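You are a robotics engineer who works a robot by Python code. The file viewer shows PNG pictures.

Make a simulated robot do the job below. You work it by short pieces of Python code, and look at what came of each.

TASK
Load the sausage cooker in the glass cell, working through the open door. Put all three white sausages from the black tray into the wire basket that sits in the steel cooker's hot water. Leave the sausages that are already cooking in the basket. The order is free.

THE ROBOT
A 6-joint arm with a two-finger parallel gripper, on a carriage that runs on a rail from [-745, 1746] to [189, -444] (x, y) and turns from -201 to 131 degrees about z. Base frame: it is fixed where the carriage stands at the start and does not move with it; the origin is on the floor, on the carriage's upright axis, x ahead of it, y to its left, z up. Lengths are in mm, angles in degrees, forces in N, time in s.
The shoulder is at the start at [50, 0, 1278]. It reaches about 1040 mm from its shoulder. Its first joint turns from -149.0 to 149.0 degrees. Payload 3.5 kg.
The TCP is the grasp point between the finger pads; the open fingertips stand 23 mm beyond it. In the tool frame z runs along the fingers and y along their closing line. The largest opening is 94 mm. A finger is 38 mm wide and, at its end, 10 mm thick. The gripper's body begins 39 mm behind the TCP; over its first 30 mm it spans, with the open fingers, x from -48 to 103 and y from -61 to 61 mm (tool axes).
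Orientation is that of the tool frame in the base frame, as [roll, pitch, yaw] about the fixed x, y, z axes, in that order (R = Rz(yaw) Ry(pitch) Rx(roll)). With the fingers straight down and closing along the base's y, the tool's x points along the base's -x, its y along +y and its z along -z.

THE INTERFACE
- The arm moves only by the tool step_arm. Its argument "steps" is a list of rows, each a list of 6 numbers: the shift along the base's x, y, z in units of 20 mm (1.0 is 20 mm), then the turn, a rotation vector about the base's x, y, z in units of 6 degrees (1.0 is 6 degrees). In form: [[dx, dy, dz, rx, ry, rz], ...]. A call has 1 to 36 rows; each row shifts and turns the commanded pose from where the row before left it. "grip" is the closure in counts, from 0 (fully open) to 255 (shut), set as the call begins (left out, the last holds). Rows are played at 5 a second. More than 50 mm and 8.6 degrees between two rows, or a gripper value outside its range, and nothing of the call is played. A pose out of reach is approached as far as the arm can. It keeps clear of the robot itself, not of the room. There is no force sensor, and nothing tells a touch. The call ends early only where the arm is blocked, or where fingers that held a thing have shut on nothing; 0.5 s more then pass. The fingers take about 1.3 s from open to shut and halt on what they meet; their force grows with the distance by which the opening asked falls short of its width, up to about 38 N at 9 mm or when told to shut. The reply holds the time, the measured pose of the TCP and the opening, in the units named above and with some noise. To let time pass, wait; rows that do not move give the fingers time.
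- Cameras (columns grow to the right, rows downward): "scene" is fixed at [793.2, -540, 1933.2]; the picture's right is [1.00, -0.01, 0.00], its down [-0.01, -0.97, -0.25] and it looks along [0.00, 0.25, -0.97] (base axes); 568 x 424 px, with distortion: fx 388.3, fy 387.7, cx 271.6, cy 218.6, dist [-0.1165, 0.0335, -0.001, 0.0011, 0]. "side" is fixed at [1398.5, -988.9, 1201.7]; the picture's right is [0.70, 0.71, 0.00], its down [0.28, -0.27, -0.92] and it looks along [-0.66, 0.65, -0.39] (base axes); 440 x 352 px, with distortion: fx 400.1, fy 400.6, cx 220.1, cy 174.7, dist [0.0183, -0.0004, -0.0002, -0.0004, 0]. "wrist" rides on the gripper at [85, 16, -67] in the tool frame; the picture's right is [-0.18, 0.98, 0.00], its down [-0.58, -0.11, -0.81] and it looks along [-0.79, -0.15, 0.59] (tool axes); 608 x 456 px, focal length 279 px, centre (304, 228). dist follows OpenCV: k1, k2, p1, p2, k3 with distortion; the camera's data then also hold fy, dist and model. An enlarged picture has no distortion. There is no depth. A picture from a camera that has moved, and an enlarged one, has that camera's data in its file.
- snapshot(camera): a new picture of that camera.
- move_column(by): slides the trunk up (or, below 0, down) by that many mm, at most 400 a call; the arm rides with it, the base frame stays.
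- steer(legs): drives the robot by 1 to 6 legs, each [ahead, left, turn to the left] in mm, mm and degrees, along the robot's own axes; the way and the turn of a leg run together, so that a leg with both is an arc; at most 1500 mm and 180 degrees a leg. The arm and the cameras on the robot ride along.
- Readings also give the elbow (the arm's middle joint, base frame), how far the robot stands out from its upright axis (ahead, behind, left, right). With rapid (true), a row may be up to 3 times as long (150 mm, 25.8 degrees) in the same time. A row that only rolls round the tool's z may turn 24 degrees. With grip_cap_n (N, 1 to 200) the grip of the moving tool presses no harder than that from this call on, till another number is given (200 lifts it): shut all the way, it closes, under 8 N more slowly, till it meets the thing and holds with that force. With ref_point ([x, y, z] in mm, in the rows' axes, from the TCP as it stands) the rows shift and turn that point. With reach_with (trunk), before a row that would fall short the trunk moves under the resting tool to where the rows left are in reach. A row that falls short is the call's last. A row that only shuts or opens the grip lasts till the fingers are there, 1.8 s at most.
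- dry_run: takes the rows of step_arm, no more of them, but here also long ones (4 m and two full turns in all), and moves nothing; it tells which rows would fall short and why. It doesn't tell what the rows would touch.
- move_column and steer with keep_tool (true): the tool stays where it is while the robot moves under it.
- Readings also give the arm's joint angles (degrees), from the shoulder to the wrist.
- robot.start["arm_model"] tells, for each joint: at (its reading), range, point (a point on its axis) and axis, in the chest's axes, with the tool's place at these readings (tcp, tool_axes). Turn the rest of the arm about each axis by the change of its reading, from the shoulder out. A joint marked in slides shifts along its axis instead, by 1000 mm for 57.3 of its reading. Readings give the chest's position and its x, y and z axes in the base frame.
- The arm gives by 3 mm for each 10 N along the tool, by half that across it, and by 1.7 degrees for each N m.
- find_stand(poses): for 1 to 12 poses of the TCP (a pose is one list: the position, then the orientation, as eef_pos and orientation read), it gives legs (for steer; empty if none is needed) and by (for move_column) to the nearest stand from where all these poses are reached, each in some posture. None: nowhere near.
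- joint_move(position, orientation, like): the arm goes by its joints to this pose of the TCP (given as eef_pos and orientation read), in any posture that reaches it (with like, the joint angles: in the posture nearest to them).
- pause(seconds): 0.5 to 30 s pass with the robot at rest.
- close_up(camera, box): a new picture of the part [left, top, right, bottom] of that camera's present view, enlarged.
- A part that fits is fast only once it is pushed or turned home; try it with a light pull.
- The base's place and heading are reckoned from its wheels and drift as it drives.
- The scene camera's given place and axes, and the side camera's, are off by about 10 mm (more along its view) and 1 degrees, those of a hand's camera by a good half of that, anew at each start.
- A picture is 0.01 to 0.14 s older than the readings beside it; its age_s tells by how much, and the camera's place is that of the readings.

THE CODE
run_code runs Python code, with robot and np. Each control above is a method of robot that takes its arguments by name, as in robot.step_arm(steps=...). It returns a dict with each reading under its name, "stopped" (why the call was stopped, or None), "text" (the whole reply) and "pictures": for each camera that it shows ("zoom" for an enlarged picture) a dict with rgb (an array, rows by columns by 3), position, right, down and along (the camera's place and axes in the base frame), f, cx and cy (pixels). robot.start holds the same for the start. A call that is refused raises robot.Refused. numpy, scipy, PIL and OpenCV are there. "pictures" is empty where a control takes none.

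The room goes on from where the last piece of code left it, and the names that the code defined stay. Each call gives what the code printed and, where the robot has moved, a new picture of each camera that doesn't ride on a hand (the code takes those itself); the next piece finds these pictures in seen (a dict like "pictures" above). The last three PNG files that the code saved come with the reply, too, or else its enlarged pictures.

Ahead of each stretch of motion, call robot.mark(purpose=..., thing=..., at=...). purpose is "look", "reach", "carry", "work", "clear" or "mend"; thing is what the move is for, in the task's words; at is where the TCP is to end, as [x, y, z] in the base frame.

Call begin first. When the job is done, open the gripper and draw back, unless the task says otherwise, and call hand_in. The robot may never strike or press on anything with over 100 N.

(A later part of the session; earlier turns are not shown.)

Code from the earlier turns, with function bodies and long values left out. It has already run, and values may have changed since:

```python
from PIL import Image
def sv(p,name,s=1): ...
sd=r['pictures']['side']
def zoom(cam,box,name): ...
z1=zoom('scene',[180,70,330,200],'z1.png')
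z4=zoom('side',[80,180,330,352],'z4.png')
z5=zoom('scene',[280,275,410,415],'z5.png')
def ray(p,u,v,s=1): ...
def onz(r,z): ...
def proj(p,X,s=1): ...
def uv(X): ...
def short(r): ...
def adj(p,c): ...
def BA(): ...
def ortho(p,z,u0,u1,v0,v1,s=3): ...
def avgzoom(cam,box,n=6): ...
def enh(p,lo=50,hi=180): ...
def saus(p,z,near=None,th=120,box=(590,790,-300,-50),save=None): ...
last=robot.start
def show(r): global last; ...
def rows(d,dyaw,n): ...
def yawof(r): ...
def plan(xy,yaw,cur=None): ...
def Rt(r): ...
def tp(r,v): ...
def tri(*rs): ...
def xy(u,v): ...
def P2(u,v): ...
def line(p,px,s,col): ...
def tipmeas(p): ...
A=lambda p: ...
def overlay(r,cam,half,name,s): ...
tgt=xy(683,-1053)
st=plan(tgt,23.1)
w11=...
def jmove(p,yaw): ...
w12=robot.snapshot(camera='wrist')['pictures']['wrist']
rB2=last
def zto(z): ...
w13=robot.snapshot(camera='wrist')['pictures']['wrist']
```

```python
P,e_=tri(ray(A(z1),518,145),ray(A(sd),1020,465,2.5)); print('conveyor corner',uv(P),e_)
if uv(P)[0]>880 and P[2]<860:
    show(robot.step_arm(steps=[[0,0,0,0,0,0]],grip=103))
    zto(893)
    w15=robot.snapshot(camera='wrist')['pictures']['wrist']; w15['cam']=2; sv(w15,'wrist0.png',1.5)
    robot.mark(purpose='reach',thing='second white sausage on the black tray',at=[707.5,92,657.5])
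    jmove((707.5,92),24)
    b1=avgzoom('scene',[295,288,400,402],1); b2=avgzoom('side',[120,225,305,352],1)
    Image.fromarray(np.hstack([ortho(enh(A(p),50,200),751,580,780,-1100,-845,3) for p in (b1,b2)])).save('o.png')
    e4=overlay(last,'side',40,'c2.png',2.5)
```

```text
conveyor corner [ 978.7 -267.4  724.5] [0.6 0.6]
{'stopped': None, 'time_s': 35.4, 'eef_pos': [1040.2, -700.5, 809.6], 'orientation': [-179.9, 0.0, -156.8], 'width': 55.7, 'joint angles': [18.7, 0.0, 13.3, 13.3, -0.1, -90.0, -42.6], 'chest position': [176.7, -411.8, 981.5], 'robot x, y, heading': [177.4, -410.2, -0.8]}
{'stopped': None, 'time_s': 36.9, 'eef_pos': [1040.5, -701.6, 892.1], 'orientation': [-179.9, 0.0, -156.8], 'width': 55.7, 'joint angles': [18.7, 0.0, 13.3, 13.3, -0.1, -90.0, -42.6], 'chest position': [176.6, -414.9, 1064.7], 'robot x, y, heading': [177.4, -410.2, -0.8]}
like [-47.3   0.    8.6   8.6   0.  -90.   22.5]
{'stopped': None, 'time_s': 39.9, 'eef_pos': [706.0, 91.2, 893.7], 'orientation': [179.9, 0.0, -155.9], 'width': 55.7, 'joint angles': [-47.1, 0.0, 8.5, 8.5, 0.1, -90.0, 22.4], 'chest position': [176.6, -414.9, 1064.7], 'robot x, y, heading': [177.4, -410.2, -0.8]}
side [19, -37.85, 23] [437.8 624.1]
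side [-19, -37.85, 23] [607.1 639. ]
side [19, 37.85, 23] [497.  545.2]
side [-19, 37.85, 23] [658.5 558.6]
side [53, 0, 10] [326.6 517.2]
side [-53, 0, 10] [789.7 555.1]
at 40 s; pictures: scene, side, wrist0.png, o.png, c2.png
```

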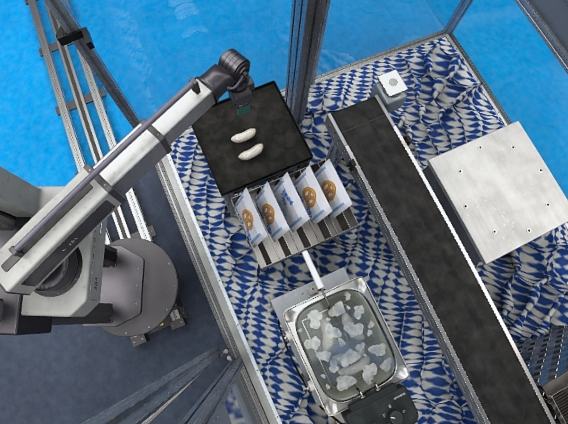

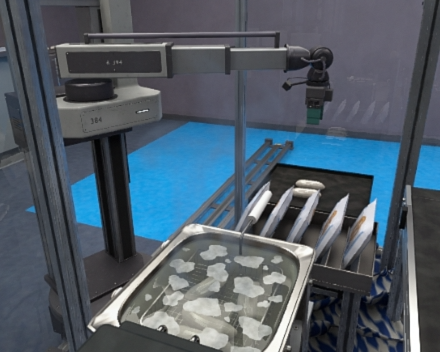

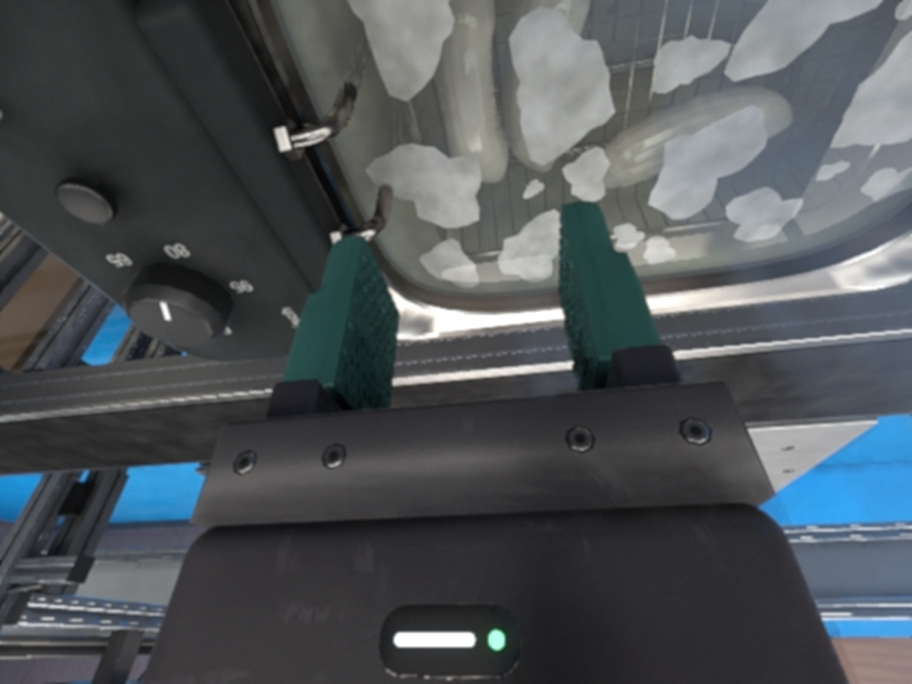

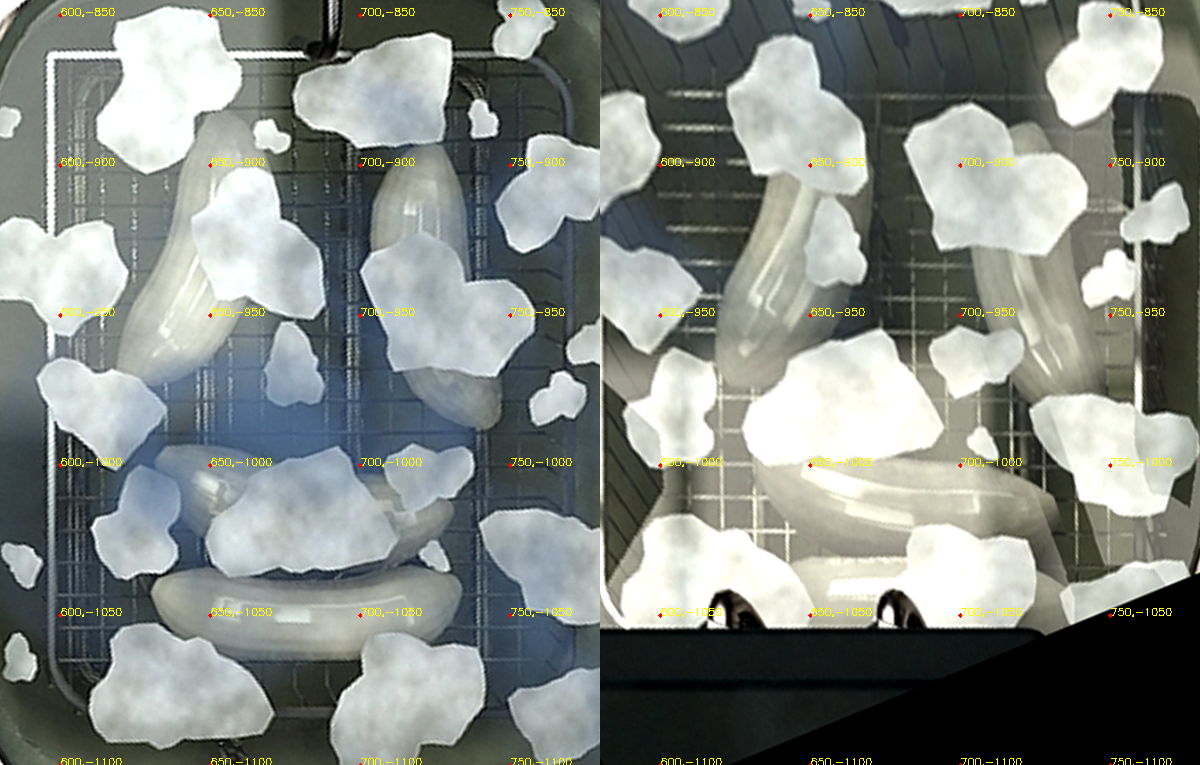

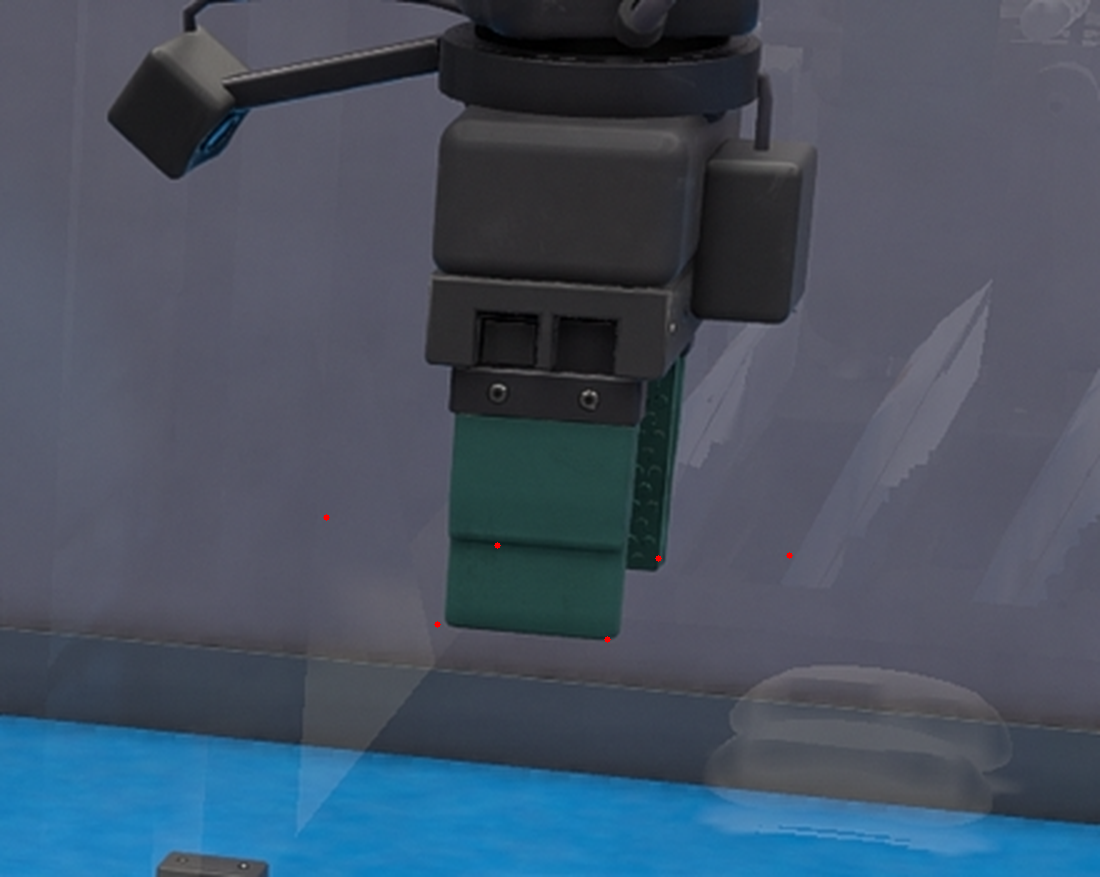

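```python
show(robot.move_column(by=-235.8))
w16=robot.snapshot(camera='wrist')['pictures']['wrist']; w16['cam']=2; sv(w16,'wrist0.png',1.5)
if last['stopped'] is None:
    show(robot.step_arm(steps=[[0,0,0,0,0,0]],grip=206))
    w17=robot.snapshot(camera='wrist')['pictures']['wrist']; w17['cam']=2; sv(w17,'wrist.png',1.5); print(tipmeas(w17))
    c2b=avgzoom('side',[275,135,355,205],1); sv(c2b,'c2.png',2.5)
```

```text
{'stopped': None, 'time_s': 43.1, 'eef_pos': [706.3, 91.8, 657.4], 'orientation': [179.9, 0.0, -155.9], 'width': 55.7, 'joint angles': [-47.1, 0.0, 8.5, 8.5, 0.1, -90.0, 22.4], 'chest position': [176.9, -412.9, 829.6], 'robot x, y, heading': [177.4, -410.2, -0.8]}
{'stopped': None, 'time_s': 44.0, 'eef_pos': [706.4, 91.6, 657.6], 'orientation': [179.9, 0.0, -155.9], 'width': 20.9, 'joint angles': [-47.1, 0.0, 8.5, 8.5, 0.1, -90.0, 22.4], 'chest position': [176.8, -413.0, 829.6], 'robot x, y, heading': [177.4, -410.2, -0.8]}
(82, 236, 152.08, 305.6, 8244)
at 44 s; pictures: scene, side, wrist0.png, wrist.png, c2.png
```

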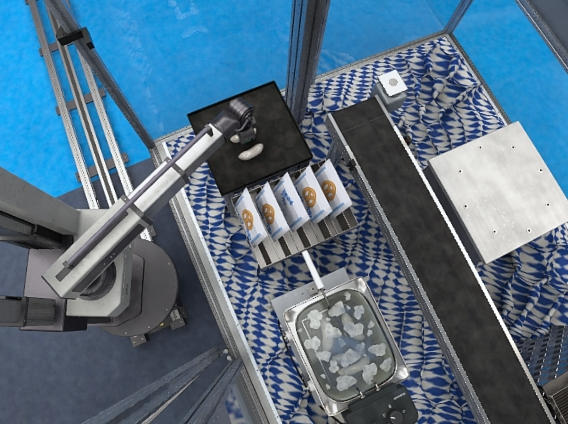

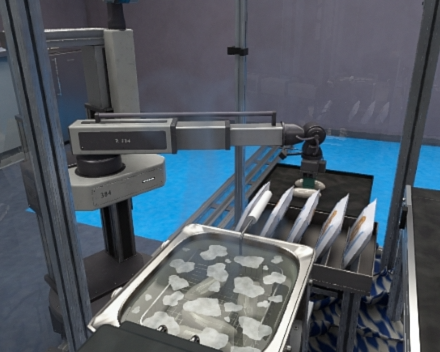

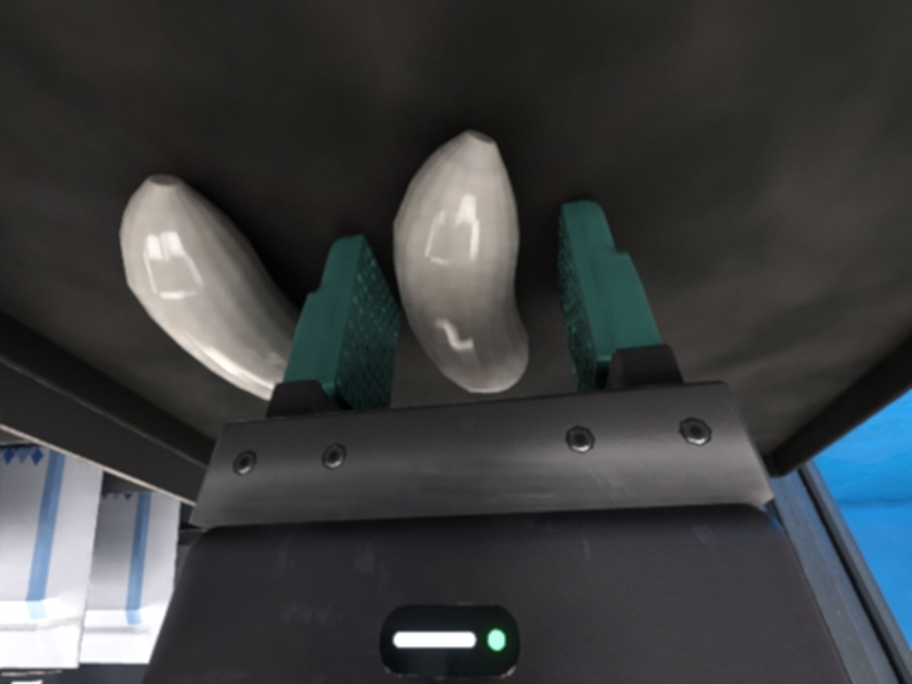

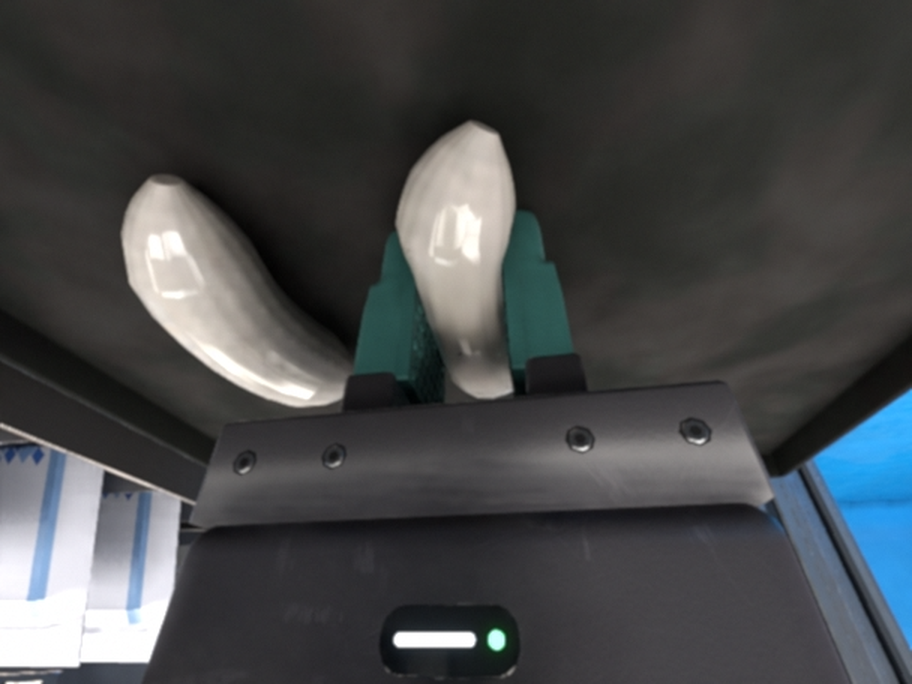

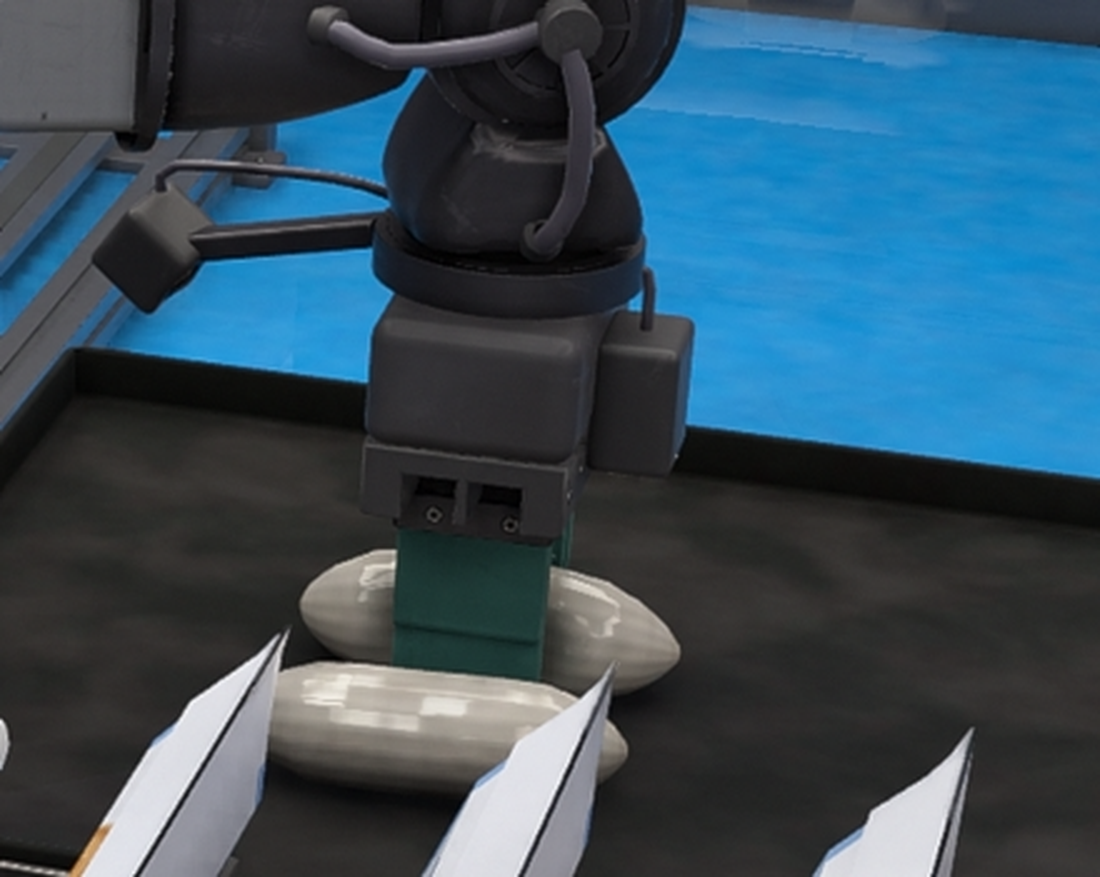

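```python
tt=np.linspace(-1,1,21); rad=np.interp(abs(tt),[0,.55,.8,1],[15.7,15.3,11,3])
def curve(a,m,b):
    a,m,b=map(np.array,(a,m,b)); return m+np.outer(tt,(b-a)/2)+np.outer(tt**2,(a+b)/2-m)
EX=[curve((655,-884),(649,-930),(623,-970)),curve((722,-889),(720,-940),(740,-985)),curve((635,-997),(680,-1018),(729,-1015)),curve((633,-1044),(682,-1051),(731,-1042))]
def new(u,v,a):
    e=np.array([np.cos(np.radians(a)),np.sin(np.radians(a))]);n=np.array([-e[1],e[0]]);m=np.array([u,v])
    return curve(m-47*e+8*n,m,m+47*e+8*n)
def clr(c,o): return (np.linalg.norm(c[:,None]-o[None],axis=2)-rad[:,None]-rad[None]).min()
def wall(c): return min((c[:,0]-rad-601).min(),(760-c[:,0]-rad).min(),(-867-c[:,1]-rad).min(),(c[:,1]-rad+1072).min())
cand=[]
for a in range(-180,180,6):
    for u in range(612,752,3):
        for v in range(-1030,-876,3):
            c=new(u,v,a); wl=wall(c)
            if wl<0: continue
            k=99
            for o in EX:
                k=min(k,clr(c,o))
                if k<-8: break
            if k>=-8: cand.append((k,wl,u,v,a))
cand.sort(reverse=True); print(len(cand))
reps=[]
for c in cand:
    if all(np.hypot(c[2]-r[2],c[3]-r[3])>14 or abs((c[4]-r[4]+180)%360-180)>25 for r in reps): reps.append(c); print(np.round(c,1))
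```

```text
2453
[   1.9   34.4  687.  -952.   -78. ]
[   1.5   32.8  678.  -949.    66. ]
[   1.2   10.4  684.  -928.    78. ]
[   1.2   20.   684.  -937.   -90. ]
[   0.1    6.1  684.  -922.   -96. ]
[   0.1   36.1  690.  -952.    96. ]
[  -0.4   28.7  684.  -982.   168. ]
[  -0.8   36.8  675.  -949.  -108. ]
[  -1.8   26.6  693.  -973.   -48. ]
[  -3.1   25.4  684.  -988.   -12. ]
[  -3.6   22.3  669.  -967.    36. ]
[   -3.7     2.7   621.  -1015.     90. ]
[  -3.9   20.   699.  -979.   150. ]
[  -4.    19.1  669.  -976.  -174. ]
[  -4.4    0.8  687.  -913.   108. ]
[  -4.4   11.8  699.  -988.   -24. ]
[  -4.7    3.8  711.  -991.   162. ]
[   -5.2     1.3   618.  -1018.    -90. ]
[  -5.3    6.8  657.  -976.    24. ]
[  -5.4    2.7  651.  -979.  -168. ]
[  -5.4   15.8  690.  -928.   108. ]
[  -5.7    0.3  714.  -988.   -36. ]
[  -5.9   35.   699.  -964.   120. ]
[  -6.1   18.   669.  -985.     0. ]
[  -6.2   40.2  696.  -964.   -78. ]
[  -6.3   29.5  666.  -958.  -138. ]
[  -6.5   46.8  678.  -964.   -72. ]
[  -6.6   26.   675.  -934.  -120. ]
[  -7.     0.8  624.  -913.  -108. ]
[  -7.1    1.6  687.  -907.  -126. ]
[  -7.9   44.8  687.  -961.    66. ]
at 44 s; pictures: none, as the robot has not moved
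```

```python
cs=[c for c in cand if c[0]>-5.5 and c[1]>1]
cv=[new(*c[2:]) for c in cs]; best=[]
for i,a in enumerate(cs):
    for j,b in enumerate(cs):
        if a[3]-b[3]<45: continue
        k=clr(cv[i],cv[j]); best.append((min(k,a[0],b[0])+.1*(k+a[0]+b[0]),k,a,b))
best.sort(key=lambda t:-t[0]); seenp=[]
for s_,k,a,b in best:
    key=(round(a[4]/90),round(b[4]/90)%4,round(b[2]/40))
    if key not in seenp: seenp.append(key); print(round(s_,1),round(k,1),np.round(a,1),np.round(b,1))
    if len(seenp)>9: break
```

```text
1.2 55.9 [  -2.4    1.4  687.  -919.   -84. ] [   -3.7     2.7   621.  -1015.     90. ]
1.0 53.5 [  -2.8    1.7  687.  -916.   102. ] [   -3.7     2.7   621.  -1015.     90. ]
-0.5 -0.4 [   0.    2.  687. -919.  -90.] [  -0.4   28.7  684.  -982.   168. ]
-0.8 52.0 [  -2.4    1.4  687.  -919.   -84. ] [   -5.2     1.3   618.  -1018.    -90. ]
-1.0 52.6 [  -4.6    1.7  690.  -916.   102. ] [   -5.2     1.3   618.  -1018.    -90. ]
-1.1 38.1 [  -3.5   23.7  693.  -973.   -42. ] [   -4.1     2.7   621.  -1018.     90. ]
-2.0 -0.3 [  -1.8    1.8  687.  -919.    72. ] [  -0.4   28.7  684.  -982.   168. ]
-2.8 32.8 [  -3.5   23.7  693.  -973.   -42. ] [   -5.2     1.3   618.  -1018.    -90. ]
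-2.8 5.1 [   0.    2.  687. -919.  -90.] [  -3.1   25.4  684.  -988.   -12. ]
-2.9 30.8 [  -5.1   25.6  696.  -973.   144. ] [   -4.1     2.7   621.  -1018.     90. ]
at 44 s; pictures: none, as the robot has not moved
```

```python
tgt=xy(686,-922)
robot.mark(purpose='carry',thing='second white sausage to the wire basket',at=[*map(float,np.round(tgt)),809.5])
show(robot.move_column(by=237))
w18=robot.snapshot(camera='wrist')['pictures']['wrist']; w18['cam']=2; sv(w18,'wrist0.png',1.5); m=tipmeas(w18); print(m)
if last['stopped'] is None and last['width']>19.3 and 76<=m[0]<=84:
    jmove(tgt,-66.9)
    w19=robot.snapshot(camera='wrist')['pictures']['wrist']; w19['cam']=2; sv(w19,'wrist.png',1.5)
    e4=overlay(last,'side',110,'c2.png',2.5); print(uv(np.array(last['eef_pos'])))
```

```text
{'stopped': None, 'time_s': 47.1, 'eef_pos': [705.9, 92.7, 894.8], 'orientation': [179.9, 0.0, -155.9], 'width': 19.6, 'joint angles': [-47.1, 0.0, 8.5, 8.5, 0.1, -90.0, 22.4], 'chest position': [176.3, -413.6, 1067.3], 'robot x, y, heading': [177.4, -410.2, -0.8]}
(79, 243, 151.15, 305.37, 8455)
like [ 11.4   0.   11.   11.    0.  -90.   54.7]
{'stopped': None, 'time_s': 49.8, 'eef_pos': [992.8, -578.1, 894.3], 'orientation': [-179.9, -0.3, 113.2], 'width': 19.5, 'joint angles': [11.5, 0.0, 11.0, 11.0, 0.1, -90.2, 54.6], 'chest position': [177.2, -413.2, 1067.3], 'robot x, y, heading': [177.3, -410.2, -0.8]}
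side [19, -19.75, 23] [518.3 492.6]
side [-19, -19.75, 23] [474.2 546.4]
side [19, 19.75, 23] [628.4 514.1]
side [-19, 19.75, 23] [588.9 570.1]
side [53, 0, 10] [607.3 425.4]
side [-53, 0, 10] [489.2 575.4]
[ 686.8 -921.   894.3]
at 50 s; pictures: scene, side, wrist0.png, wrist.png, c2.png
```

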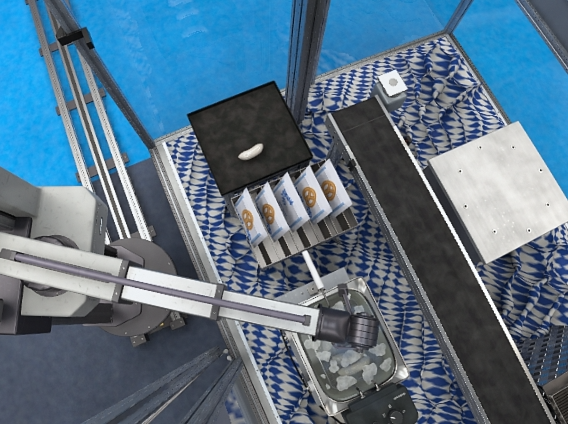

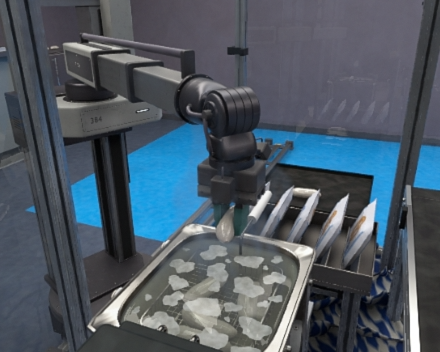

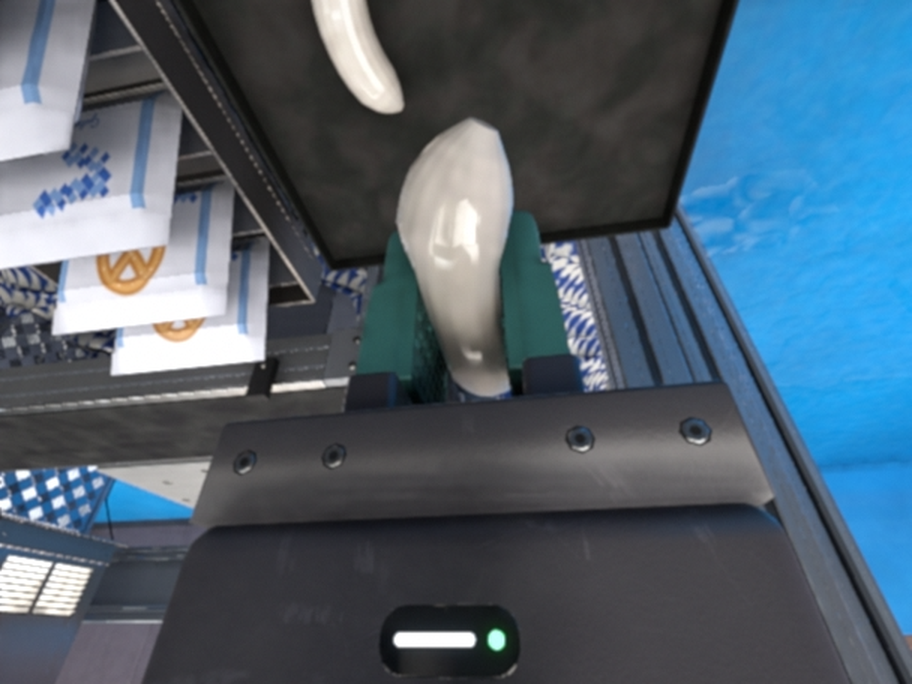

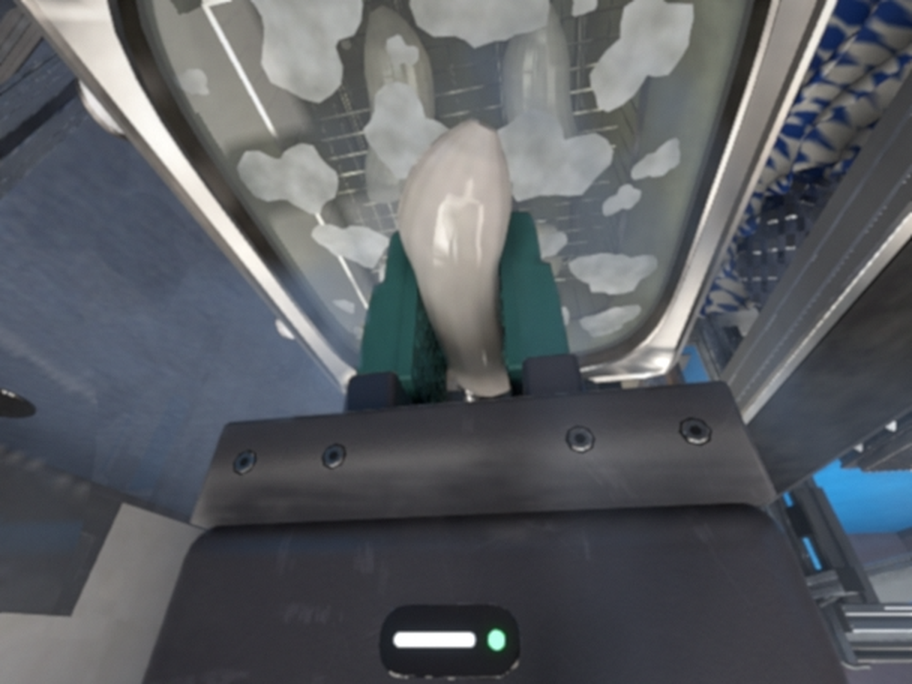

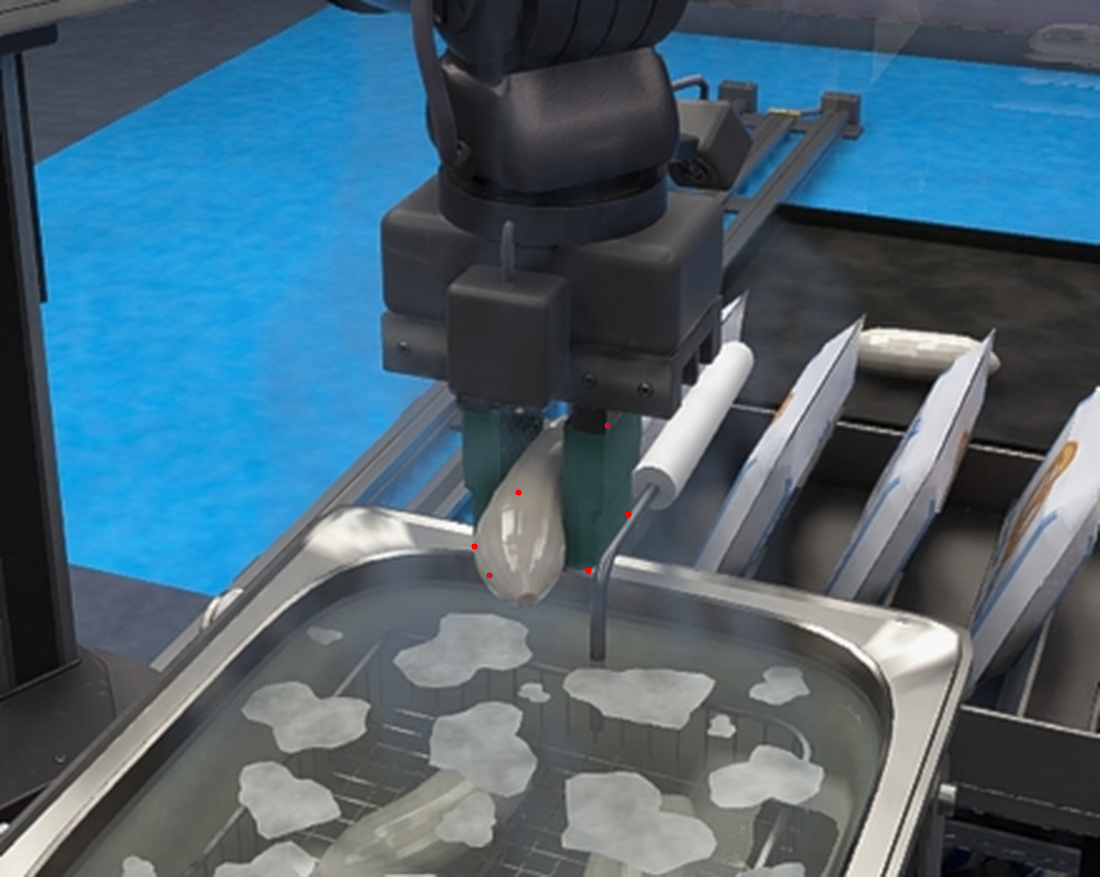

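```python
zto(809.5)
if last['stopped'] is None:
    robot.mark(purpose='clear',thing='second white sausage in the wire basket',at=[*map(float,np.round(tgt)),893])
    show(robot.step_arm(steps=[[0,0,0,0,0,0]],grip=103))
    w20=robot.snapshot(camera='wrist')['pictures']['wrist']; w20['cam']=2; sv(w20,'wrist0.png',1.5)
    zto(893)
    w21=robot.snapshot(camera='wrist')['pictures']['wrist']; w21['cam']=2; sv(w21,'wrist.png',1.5)
    b2=avgzoom('side',[110,200,310,352],1); sv(b2,'c2.png',2.5)
    t3=avgzoom('scene',[200,95,285,170],1); saus(A(t3),649,th=75)
```

```text
{'stopped': None, 'time_s': 51.1, 'eef_pos': [992.4, -578.8, 808.0], 'orientation': [-179.8, -0.2, 113.2], 'width': 19.5, 'joint angles': [11.5, 0.0, 11.0, 11.0, 0.1, -90.1, 54.5], 'chest position': [175.1, -413.7, 980.1], 'robot x, y, heading': [177.4, -410.2, -0.8]}
{'stopped': None, 'time_s': 52.1, 'eef_pos': [992.7, -578.6, 808.0], 'orientation': [-179.8, -0.2, 113.2], 'width': 55.8, 'joint angles': [11.5, 0.0, 11.0, 11.0, 0.1, -90.1, 54.5], 'chest position': [175.8, -413.8, 981.3], 'robot x, y, heading': [177.4, -410.2, -0.8]}
{'stopped': None, 'time_s': 53.5, 'eef_pos': [993.2, -580.0, 894.8], 'orientation': [-179.8, -0.2, 113.2], 'width': 55.8, 'joint angles': [11.5, 0.0, 11.0, 11.0, 0.1, -90.1, 54.5], 'chest position': [175.7, -413.1, 1065.7], 'robot x, y, heading': [177.4, -410.2, -0.8]}
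grasp [735.5  25.5] centroid [734.7  26.9] ang 30.0 len 100.6 dia 35.1 padspan 36.4 bbox 37.6
at 53 s; pictures: scene, side, wrist0.png, wrist.png, c2.png
```

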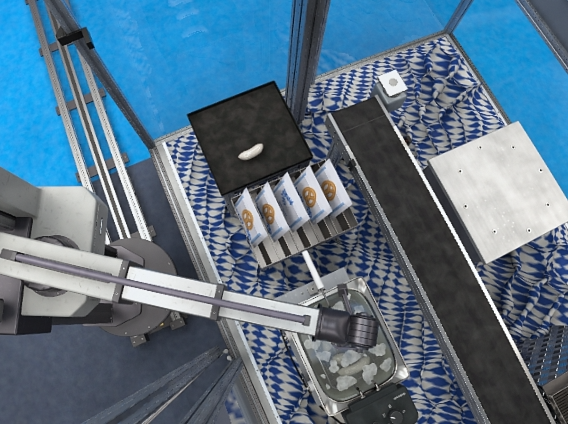

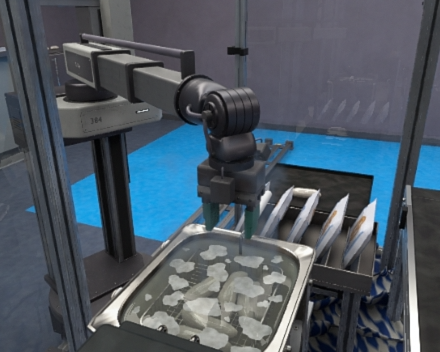

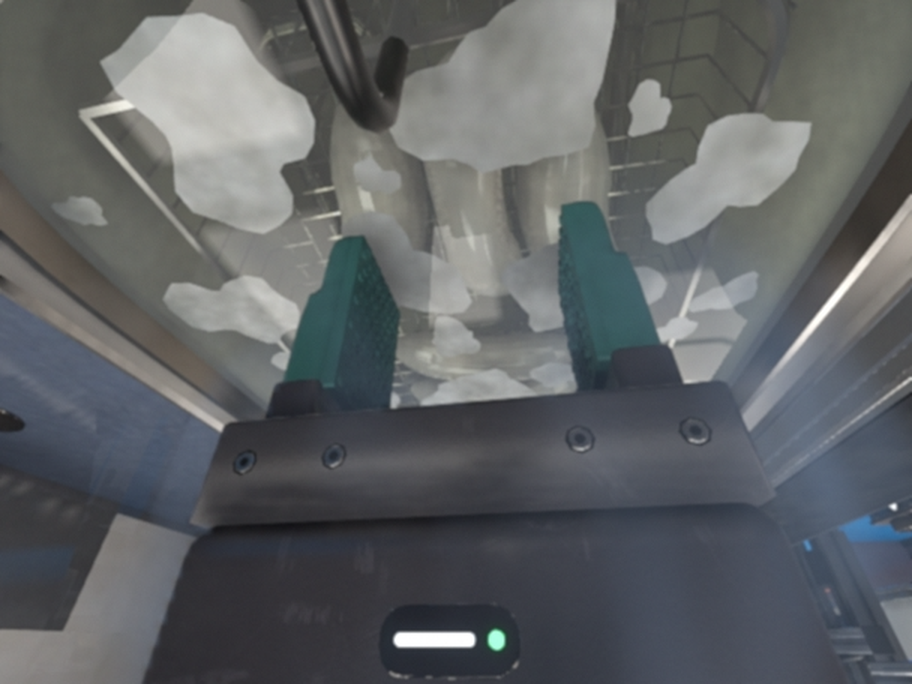

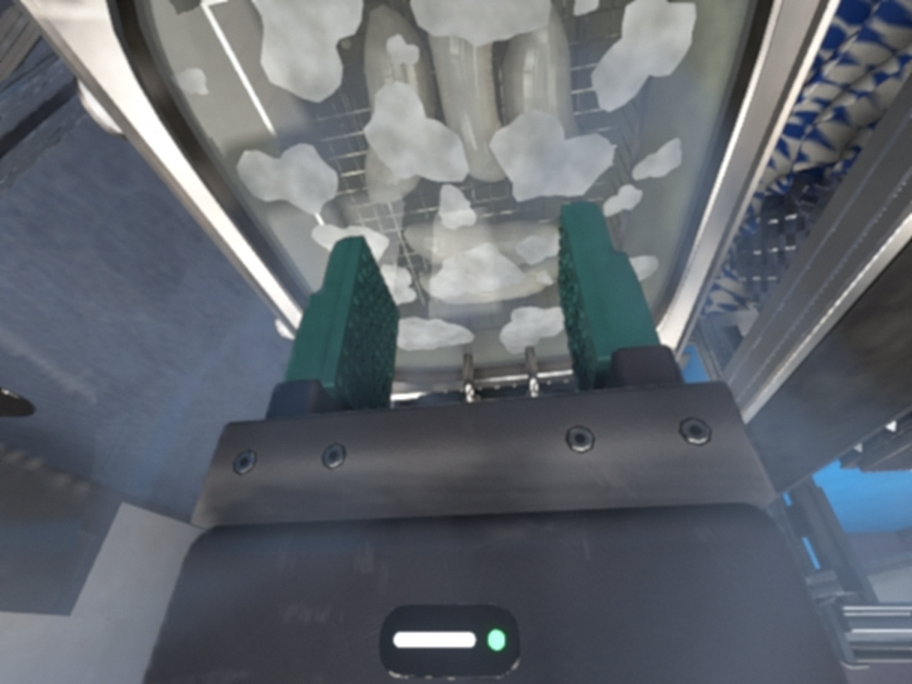

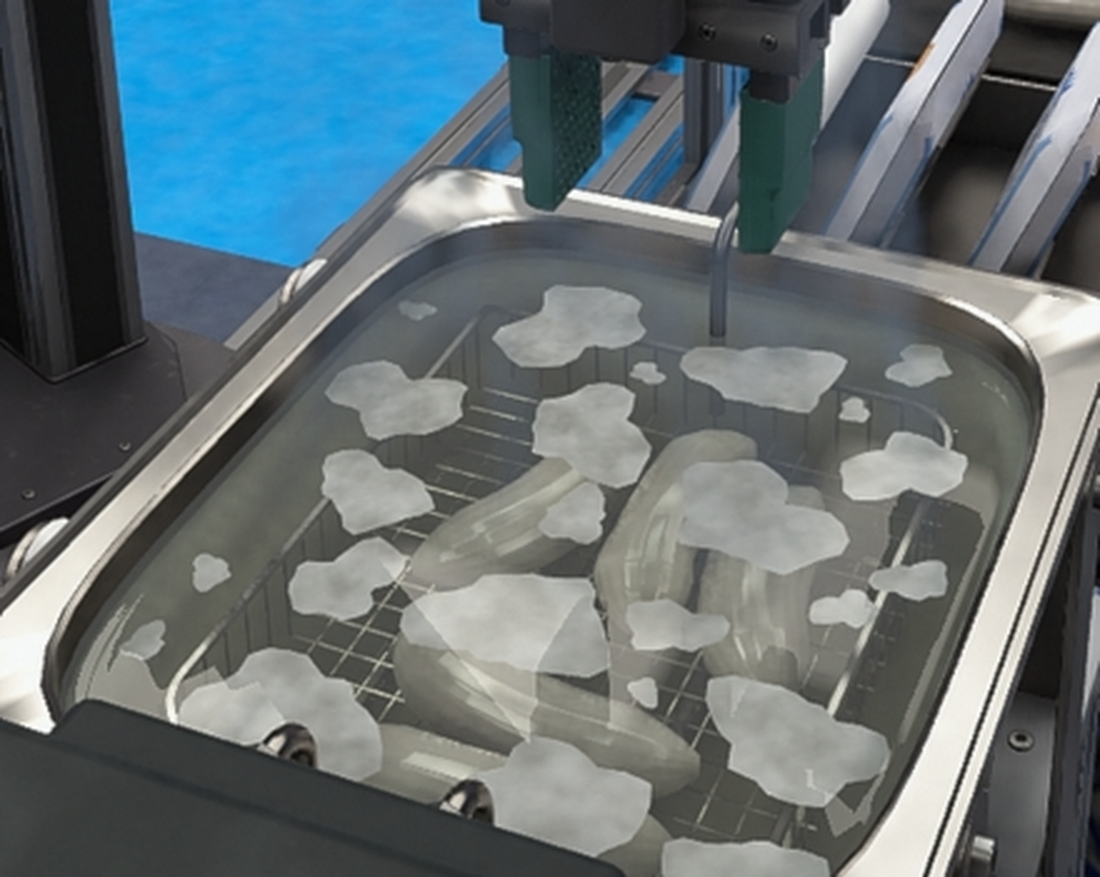

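```python
robot.mark(purpose='reach',thing='third white sausage on the black tray',at=[734.5,25.5,657.5])
jmove((734.5,25.5),30)
b1=avgzoom('scene',[295,288,400,402],1); b2=avgzoom('side',[120,225,305,352],1)
Image.fromarray(np.hstack([ortho(enh(A(p),50,200),751,580,780,-1100,-845,3) for p in (b1,b2)])).save('o.png')
if last['stopped'] is None and np.linalg.norm(np.array(last['eef_pos'][:2])-[734.5,25.5])<4:
    zc=(last['eef_pos'][2]+last['chest position'][2]-172.2)/2
    show(robot.move_column(by=float(657.3-zc)))
    w22=robot.snapshot(camera='wrist')['pictures']['wrist']; w22['cam']=2; sv(w22,'wrist0.png',1.5)
    if last['stopped'] is None and last['eef_pos'][2]<659:
        show(robot.step_arm(steps=[[0,0,0,0,0,0]],grip=206))
        w23=robot.snapshot(camera='wrist')['pictures']['wrist']; w23['cam']=2; sv(w23,'wrist.png',1.5); m0=tipmeas(w23); print(m0)
```

```text
like [-41.6   0.    7.8   7.8   0.  -90.   10.8]
{'stopped': None, 'time_s': 56.0, 'eef_pos': [734.4, 25.5, 893.3], 'orientation': [-179.8, 0.1, -150.1], 'width': 55.8, 'joint angles': [-41.6, 0.0, 7.8, 7.8, -0.2, -89.9, 11.1], 'chest position': [176.6, -413.8, 1065.1], 'robot x, y, heading': [177.4, -410.2, -0.8]}
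{'stopped': None, 'time_s': 59.0, 'eef_pos': [735.1, 25.0, 656.8], 'orientation': [-179.9, 0.0, -150.2], 'width': 55.8, 'joint angles': [-41.6, 0.0, 7.8, 7.8, -0.1, -89.9, 11.1], 'chest position': [176.3, -413.2, 827.7], 'robot x, y, heading': [177.4, -410.2, -0.8]}
{'stopped': None, 'time_s': 60.2, 'eef_pos': [735.2, 24.8, 657.2], 'orientation': [-179.9, 0.0, -150.2], 'width': 20.8, 'joint angles': [-41.5, 0.0, 7.8, 7.8, -0.1, -89.9, 11.1], 'chest position': [176.3, -413.3, 828.1], 'robot x, y, heading': [177.4, -410.2, -0.8]}
(79, 236, 151.32, 306.05, 8505)
at 60 s; pictures: scene, side, o.png, wrist0.png, wrist.png
```

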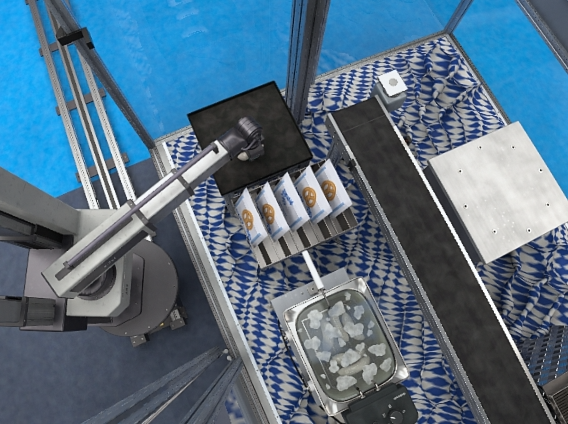

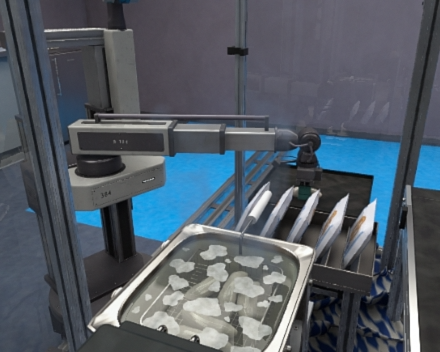

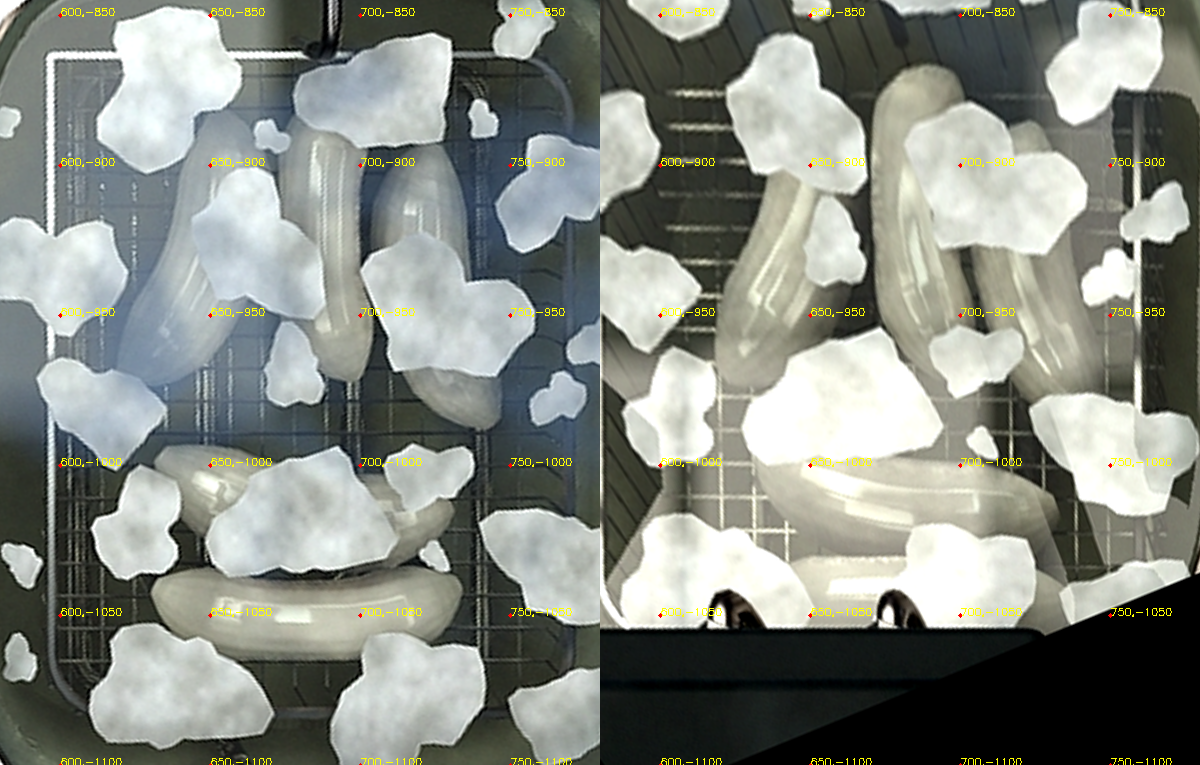

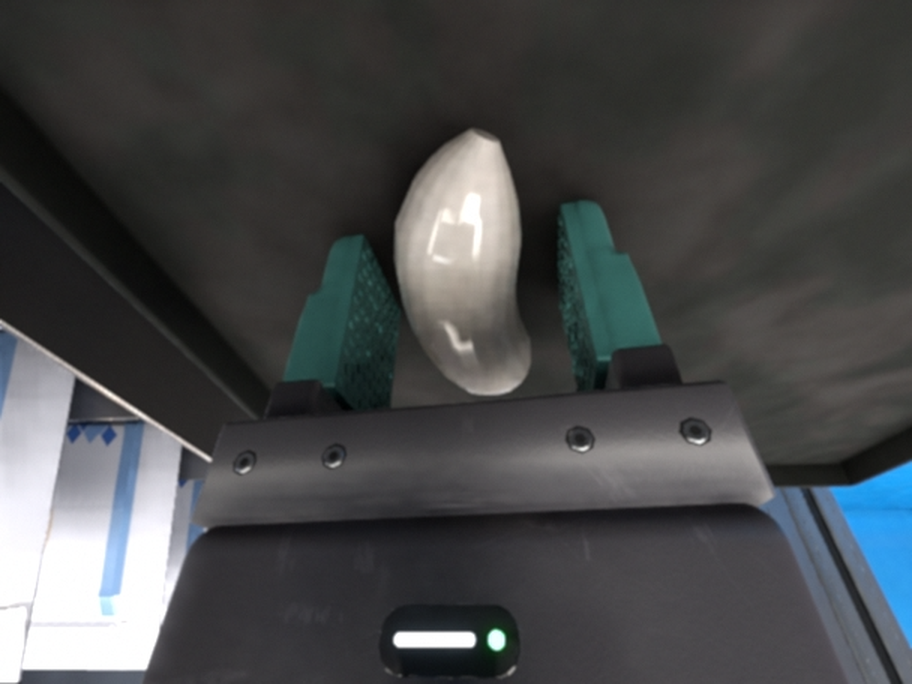

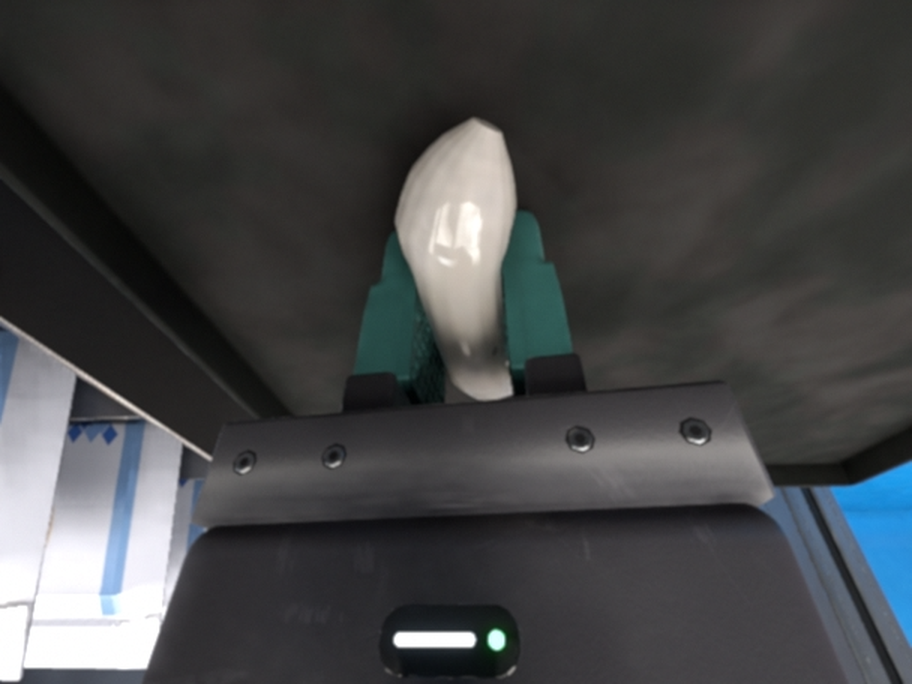

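```python
EX.append(curve((695,-874),(686,-921),(695,-969)))
o_=[]
for a in range(-40,21,2):
    for u in range(660,705):
        for v in range(-996,-974):
            c=new(u,v,a); k=[clr(c,o) for o in EX]; o_.append((sum(min(x,0)**2 for x in k),u,v,a,np.round(k,1).tolist()))
o_.sort(); print(o_[:3]); _,u_,v_,a_,_=o_[0]
tgt=xy(u_,v_-1.5)
robot.mark(purpose='carry',thing='third white sausage to the wire basket',at=[*map(float,np.round(tgt)),809.5])
show(robot.move_column(by=237))
w24=robot.snapshot(camera='wrist')['pictures']['wrist']; w24['cam']=2; sv(w24,'wrist0.png',1.5); m=tipmeas(w24); print(m)
if last['stopped'] is None and last['width']>19.2 and m0[0]-5<=m[0]<=m0[0]+2:
    jmove(tgt,23.1+a_)
    w25=robot.snapshot(camera='wrist')['pictures']['wrist']; w25['cam']=2; sv(w25,'wrist.png',1.5); print(uv(np.array(last['eef_pos'])))
```

```text
[(np.float64(14.557434165515735), 683, -989, -12, [-1.7, -1.6, -3.0, 25.9, 3.3]), (np.float64(15.165432683198455), 684, -989, -12, [-1.3, -2.3, -2.9, 25.9, 3.2]), (np.float64(15.77148267852137), 682, -989, -12, [-2.1, -1.0, -3.2, 25.9, 3.4])]
{'stopped': None, 'time_s': 63.3, 'eef_pos': [735.3, 25.5, 895.1], 'orientation': [-179.9, 0.0, -150.2], 'width': 19.3, 'joint angles': [-41.5, 0.0, 7.8, 7.8, -0.1, -89.9, 11.0], 'chest position': [176.3, -412.2, 1067.8], 'robot x, y, heading': [177.4, -410.2, -0.8]}
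(76, 243, 150.06, 305.44, 8686)
like [ 15.5   0.   12.1  12.1   0.  -90.  -27.4]
{'stopped': None, 'time_s': 65.8, 'eef_pos': [1016.8, -643.2, 894.7], 'orientation': [179.9, -0.2, -168.5], 'width': 19.2, 'joint angles': [15.5, 0.0, 12.1, 12.1, 0.0, -90.2, -27.7], 'chest position': [176.3, -412.2, 1067.4], 'robot x, y, heading': [177.3, -410.1, -0.8]}
[ 683.3 -990.3  894.7]
at 66 s; pictures: scene, side, wrist0.png, wrist.png
```

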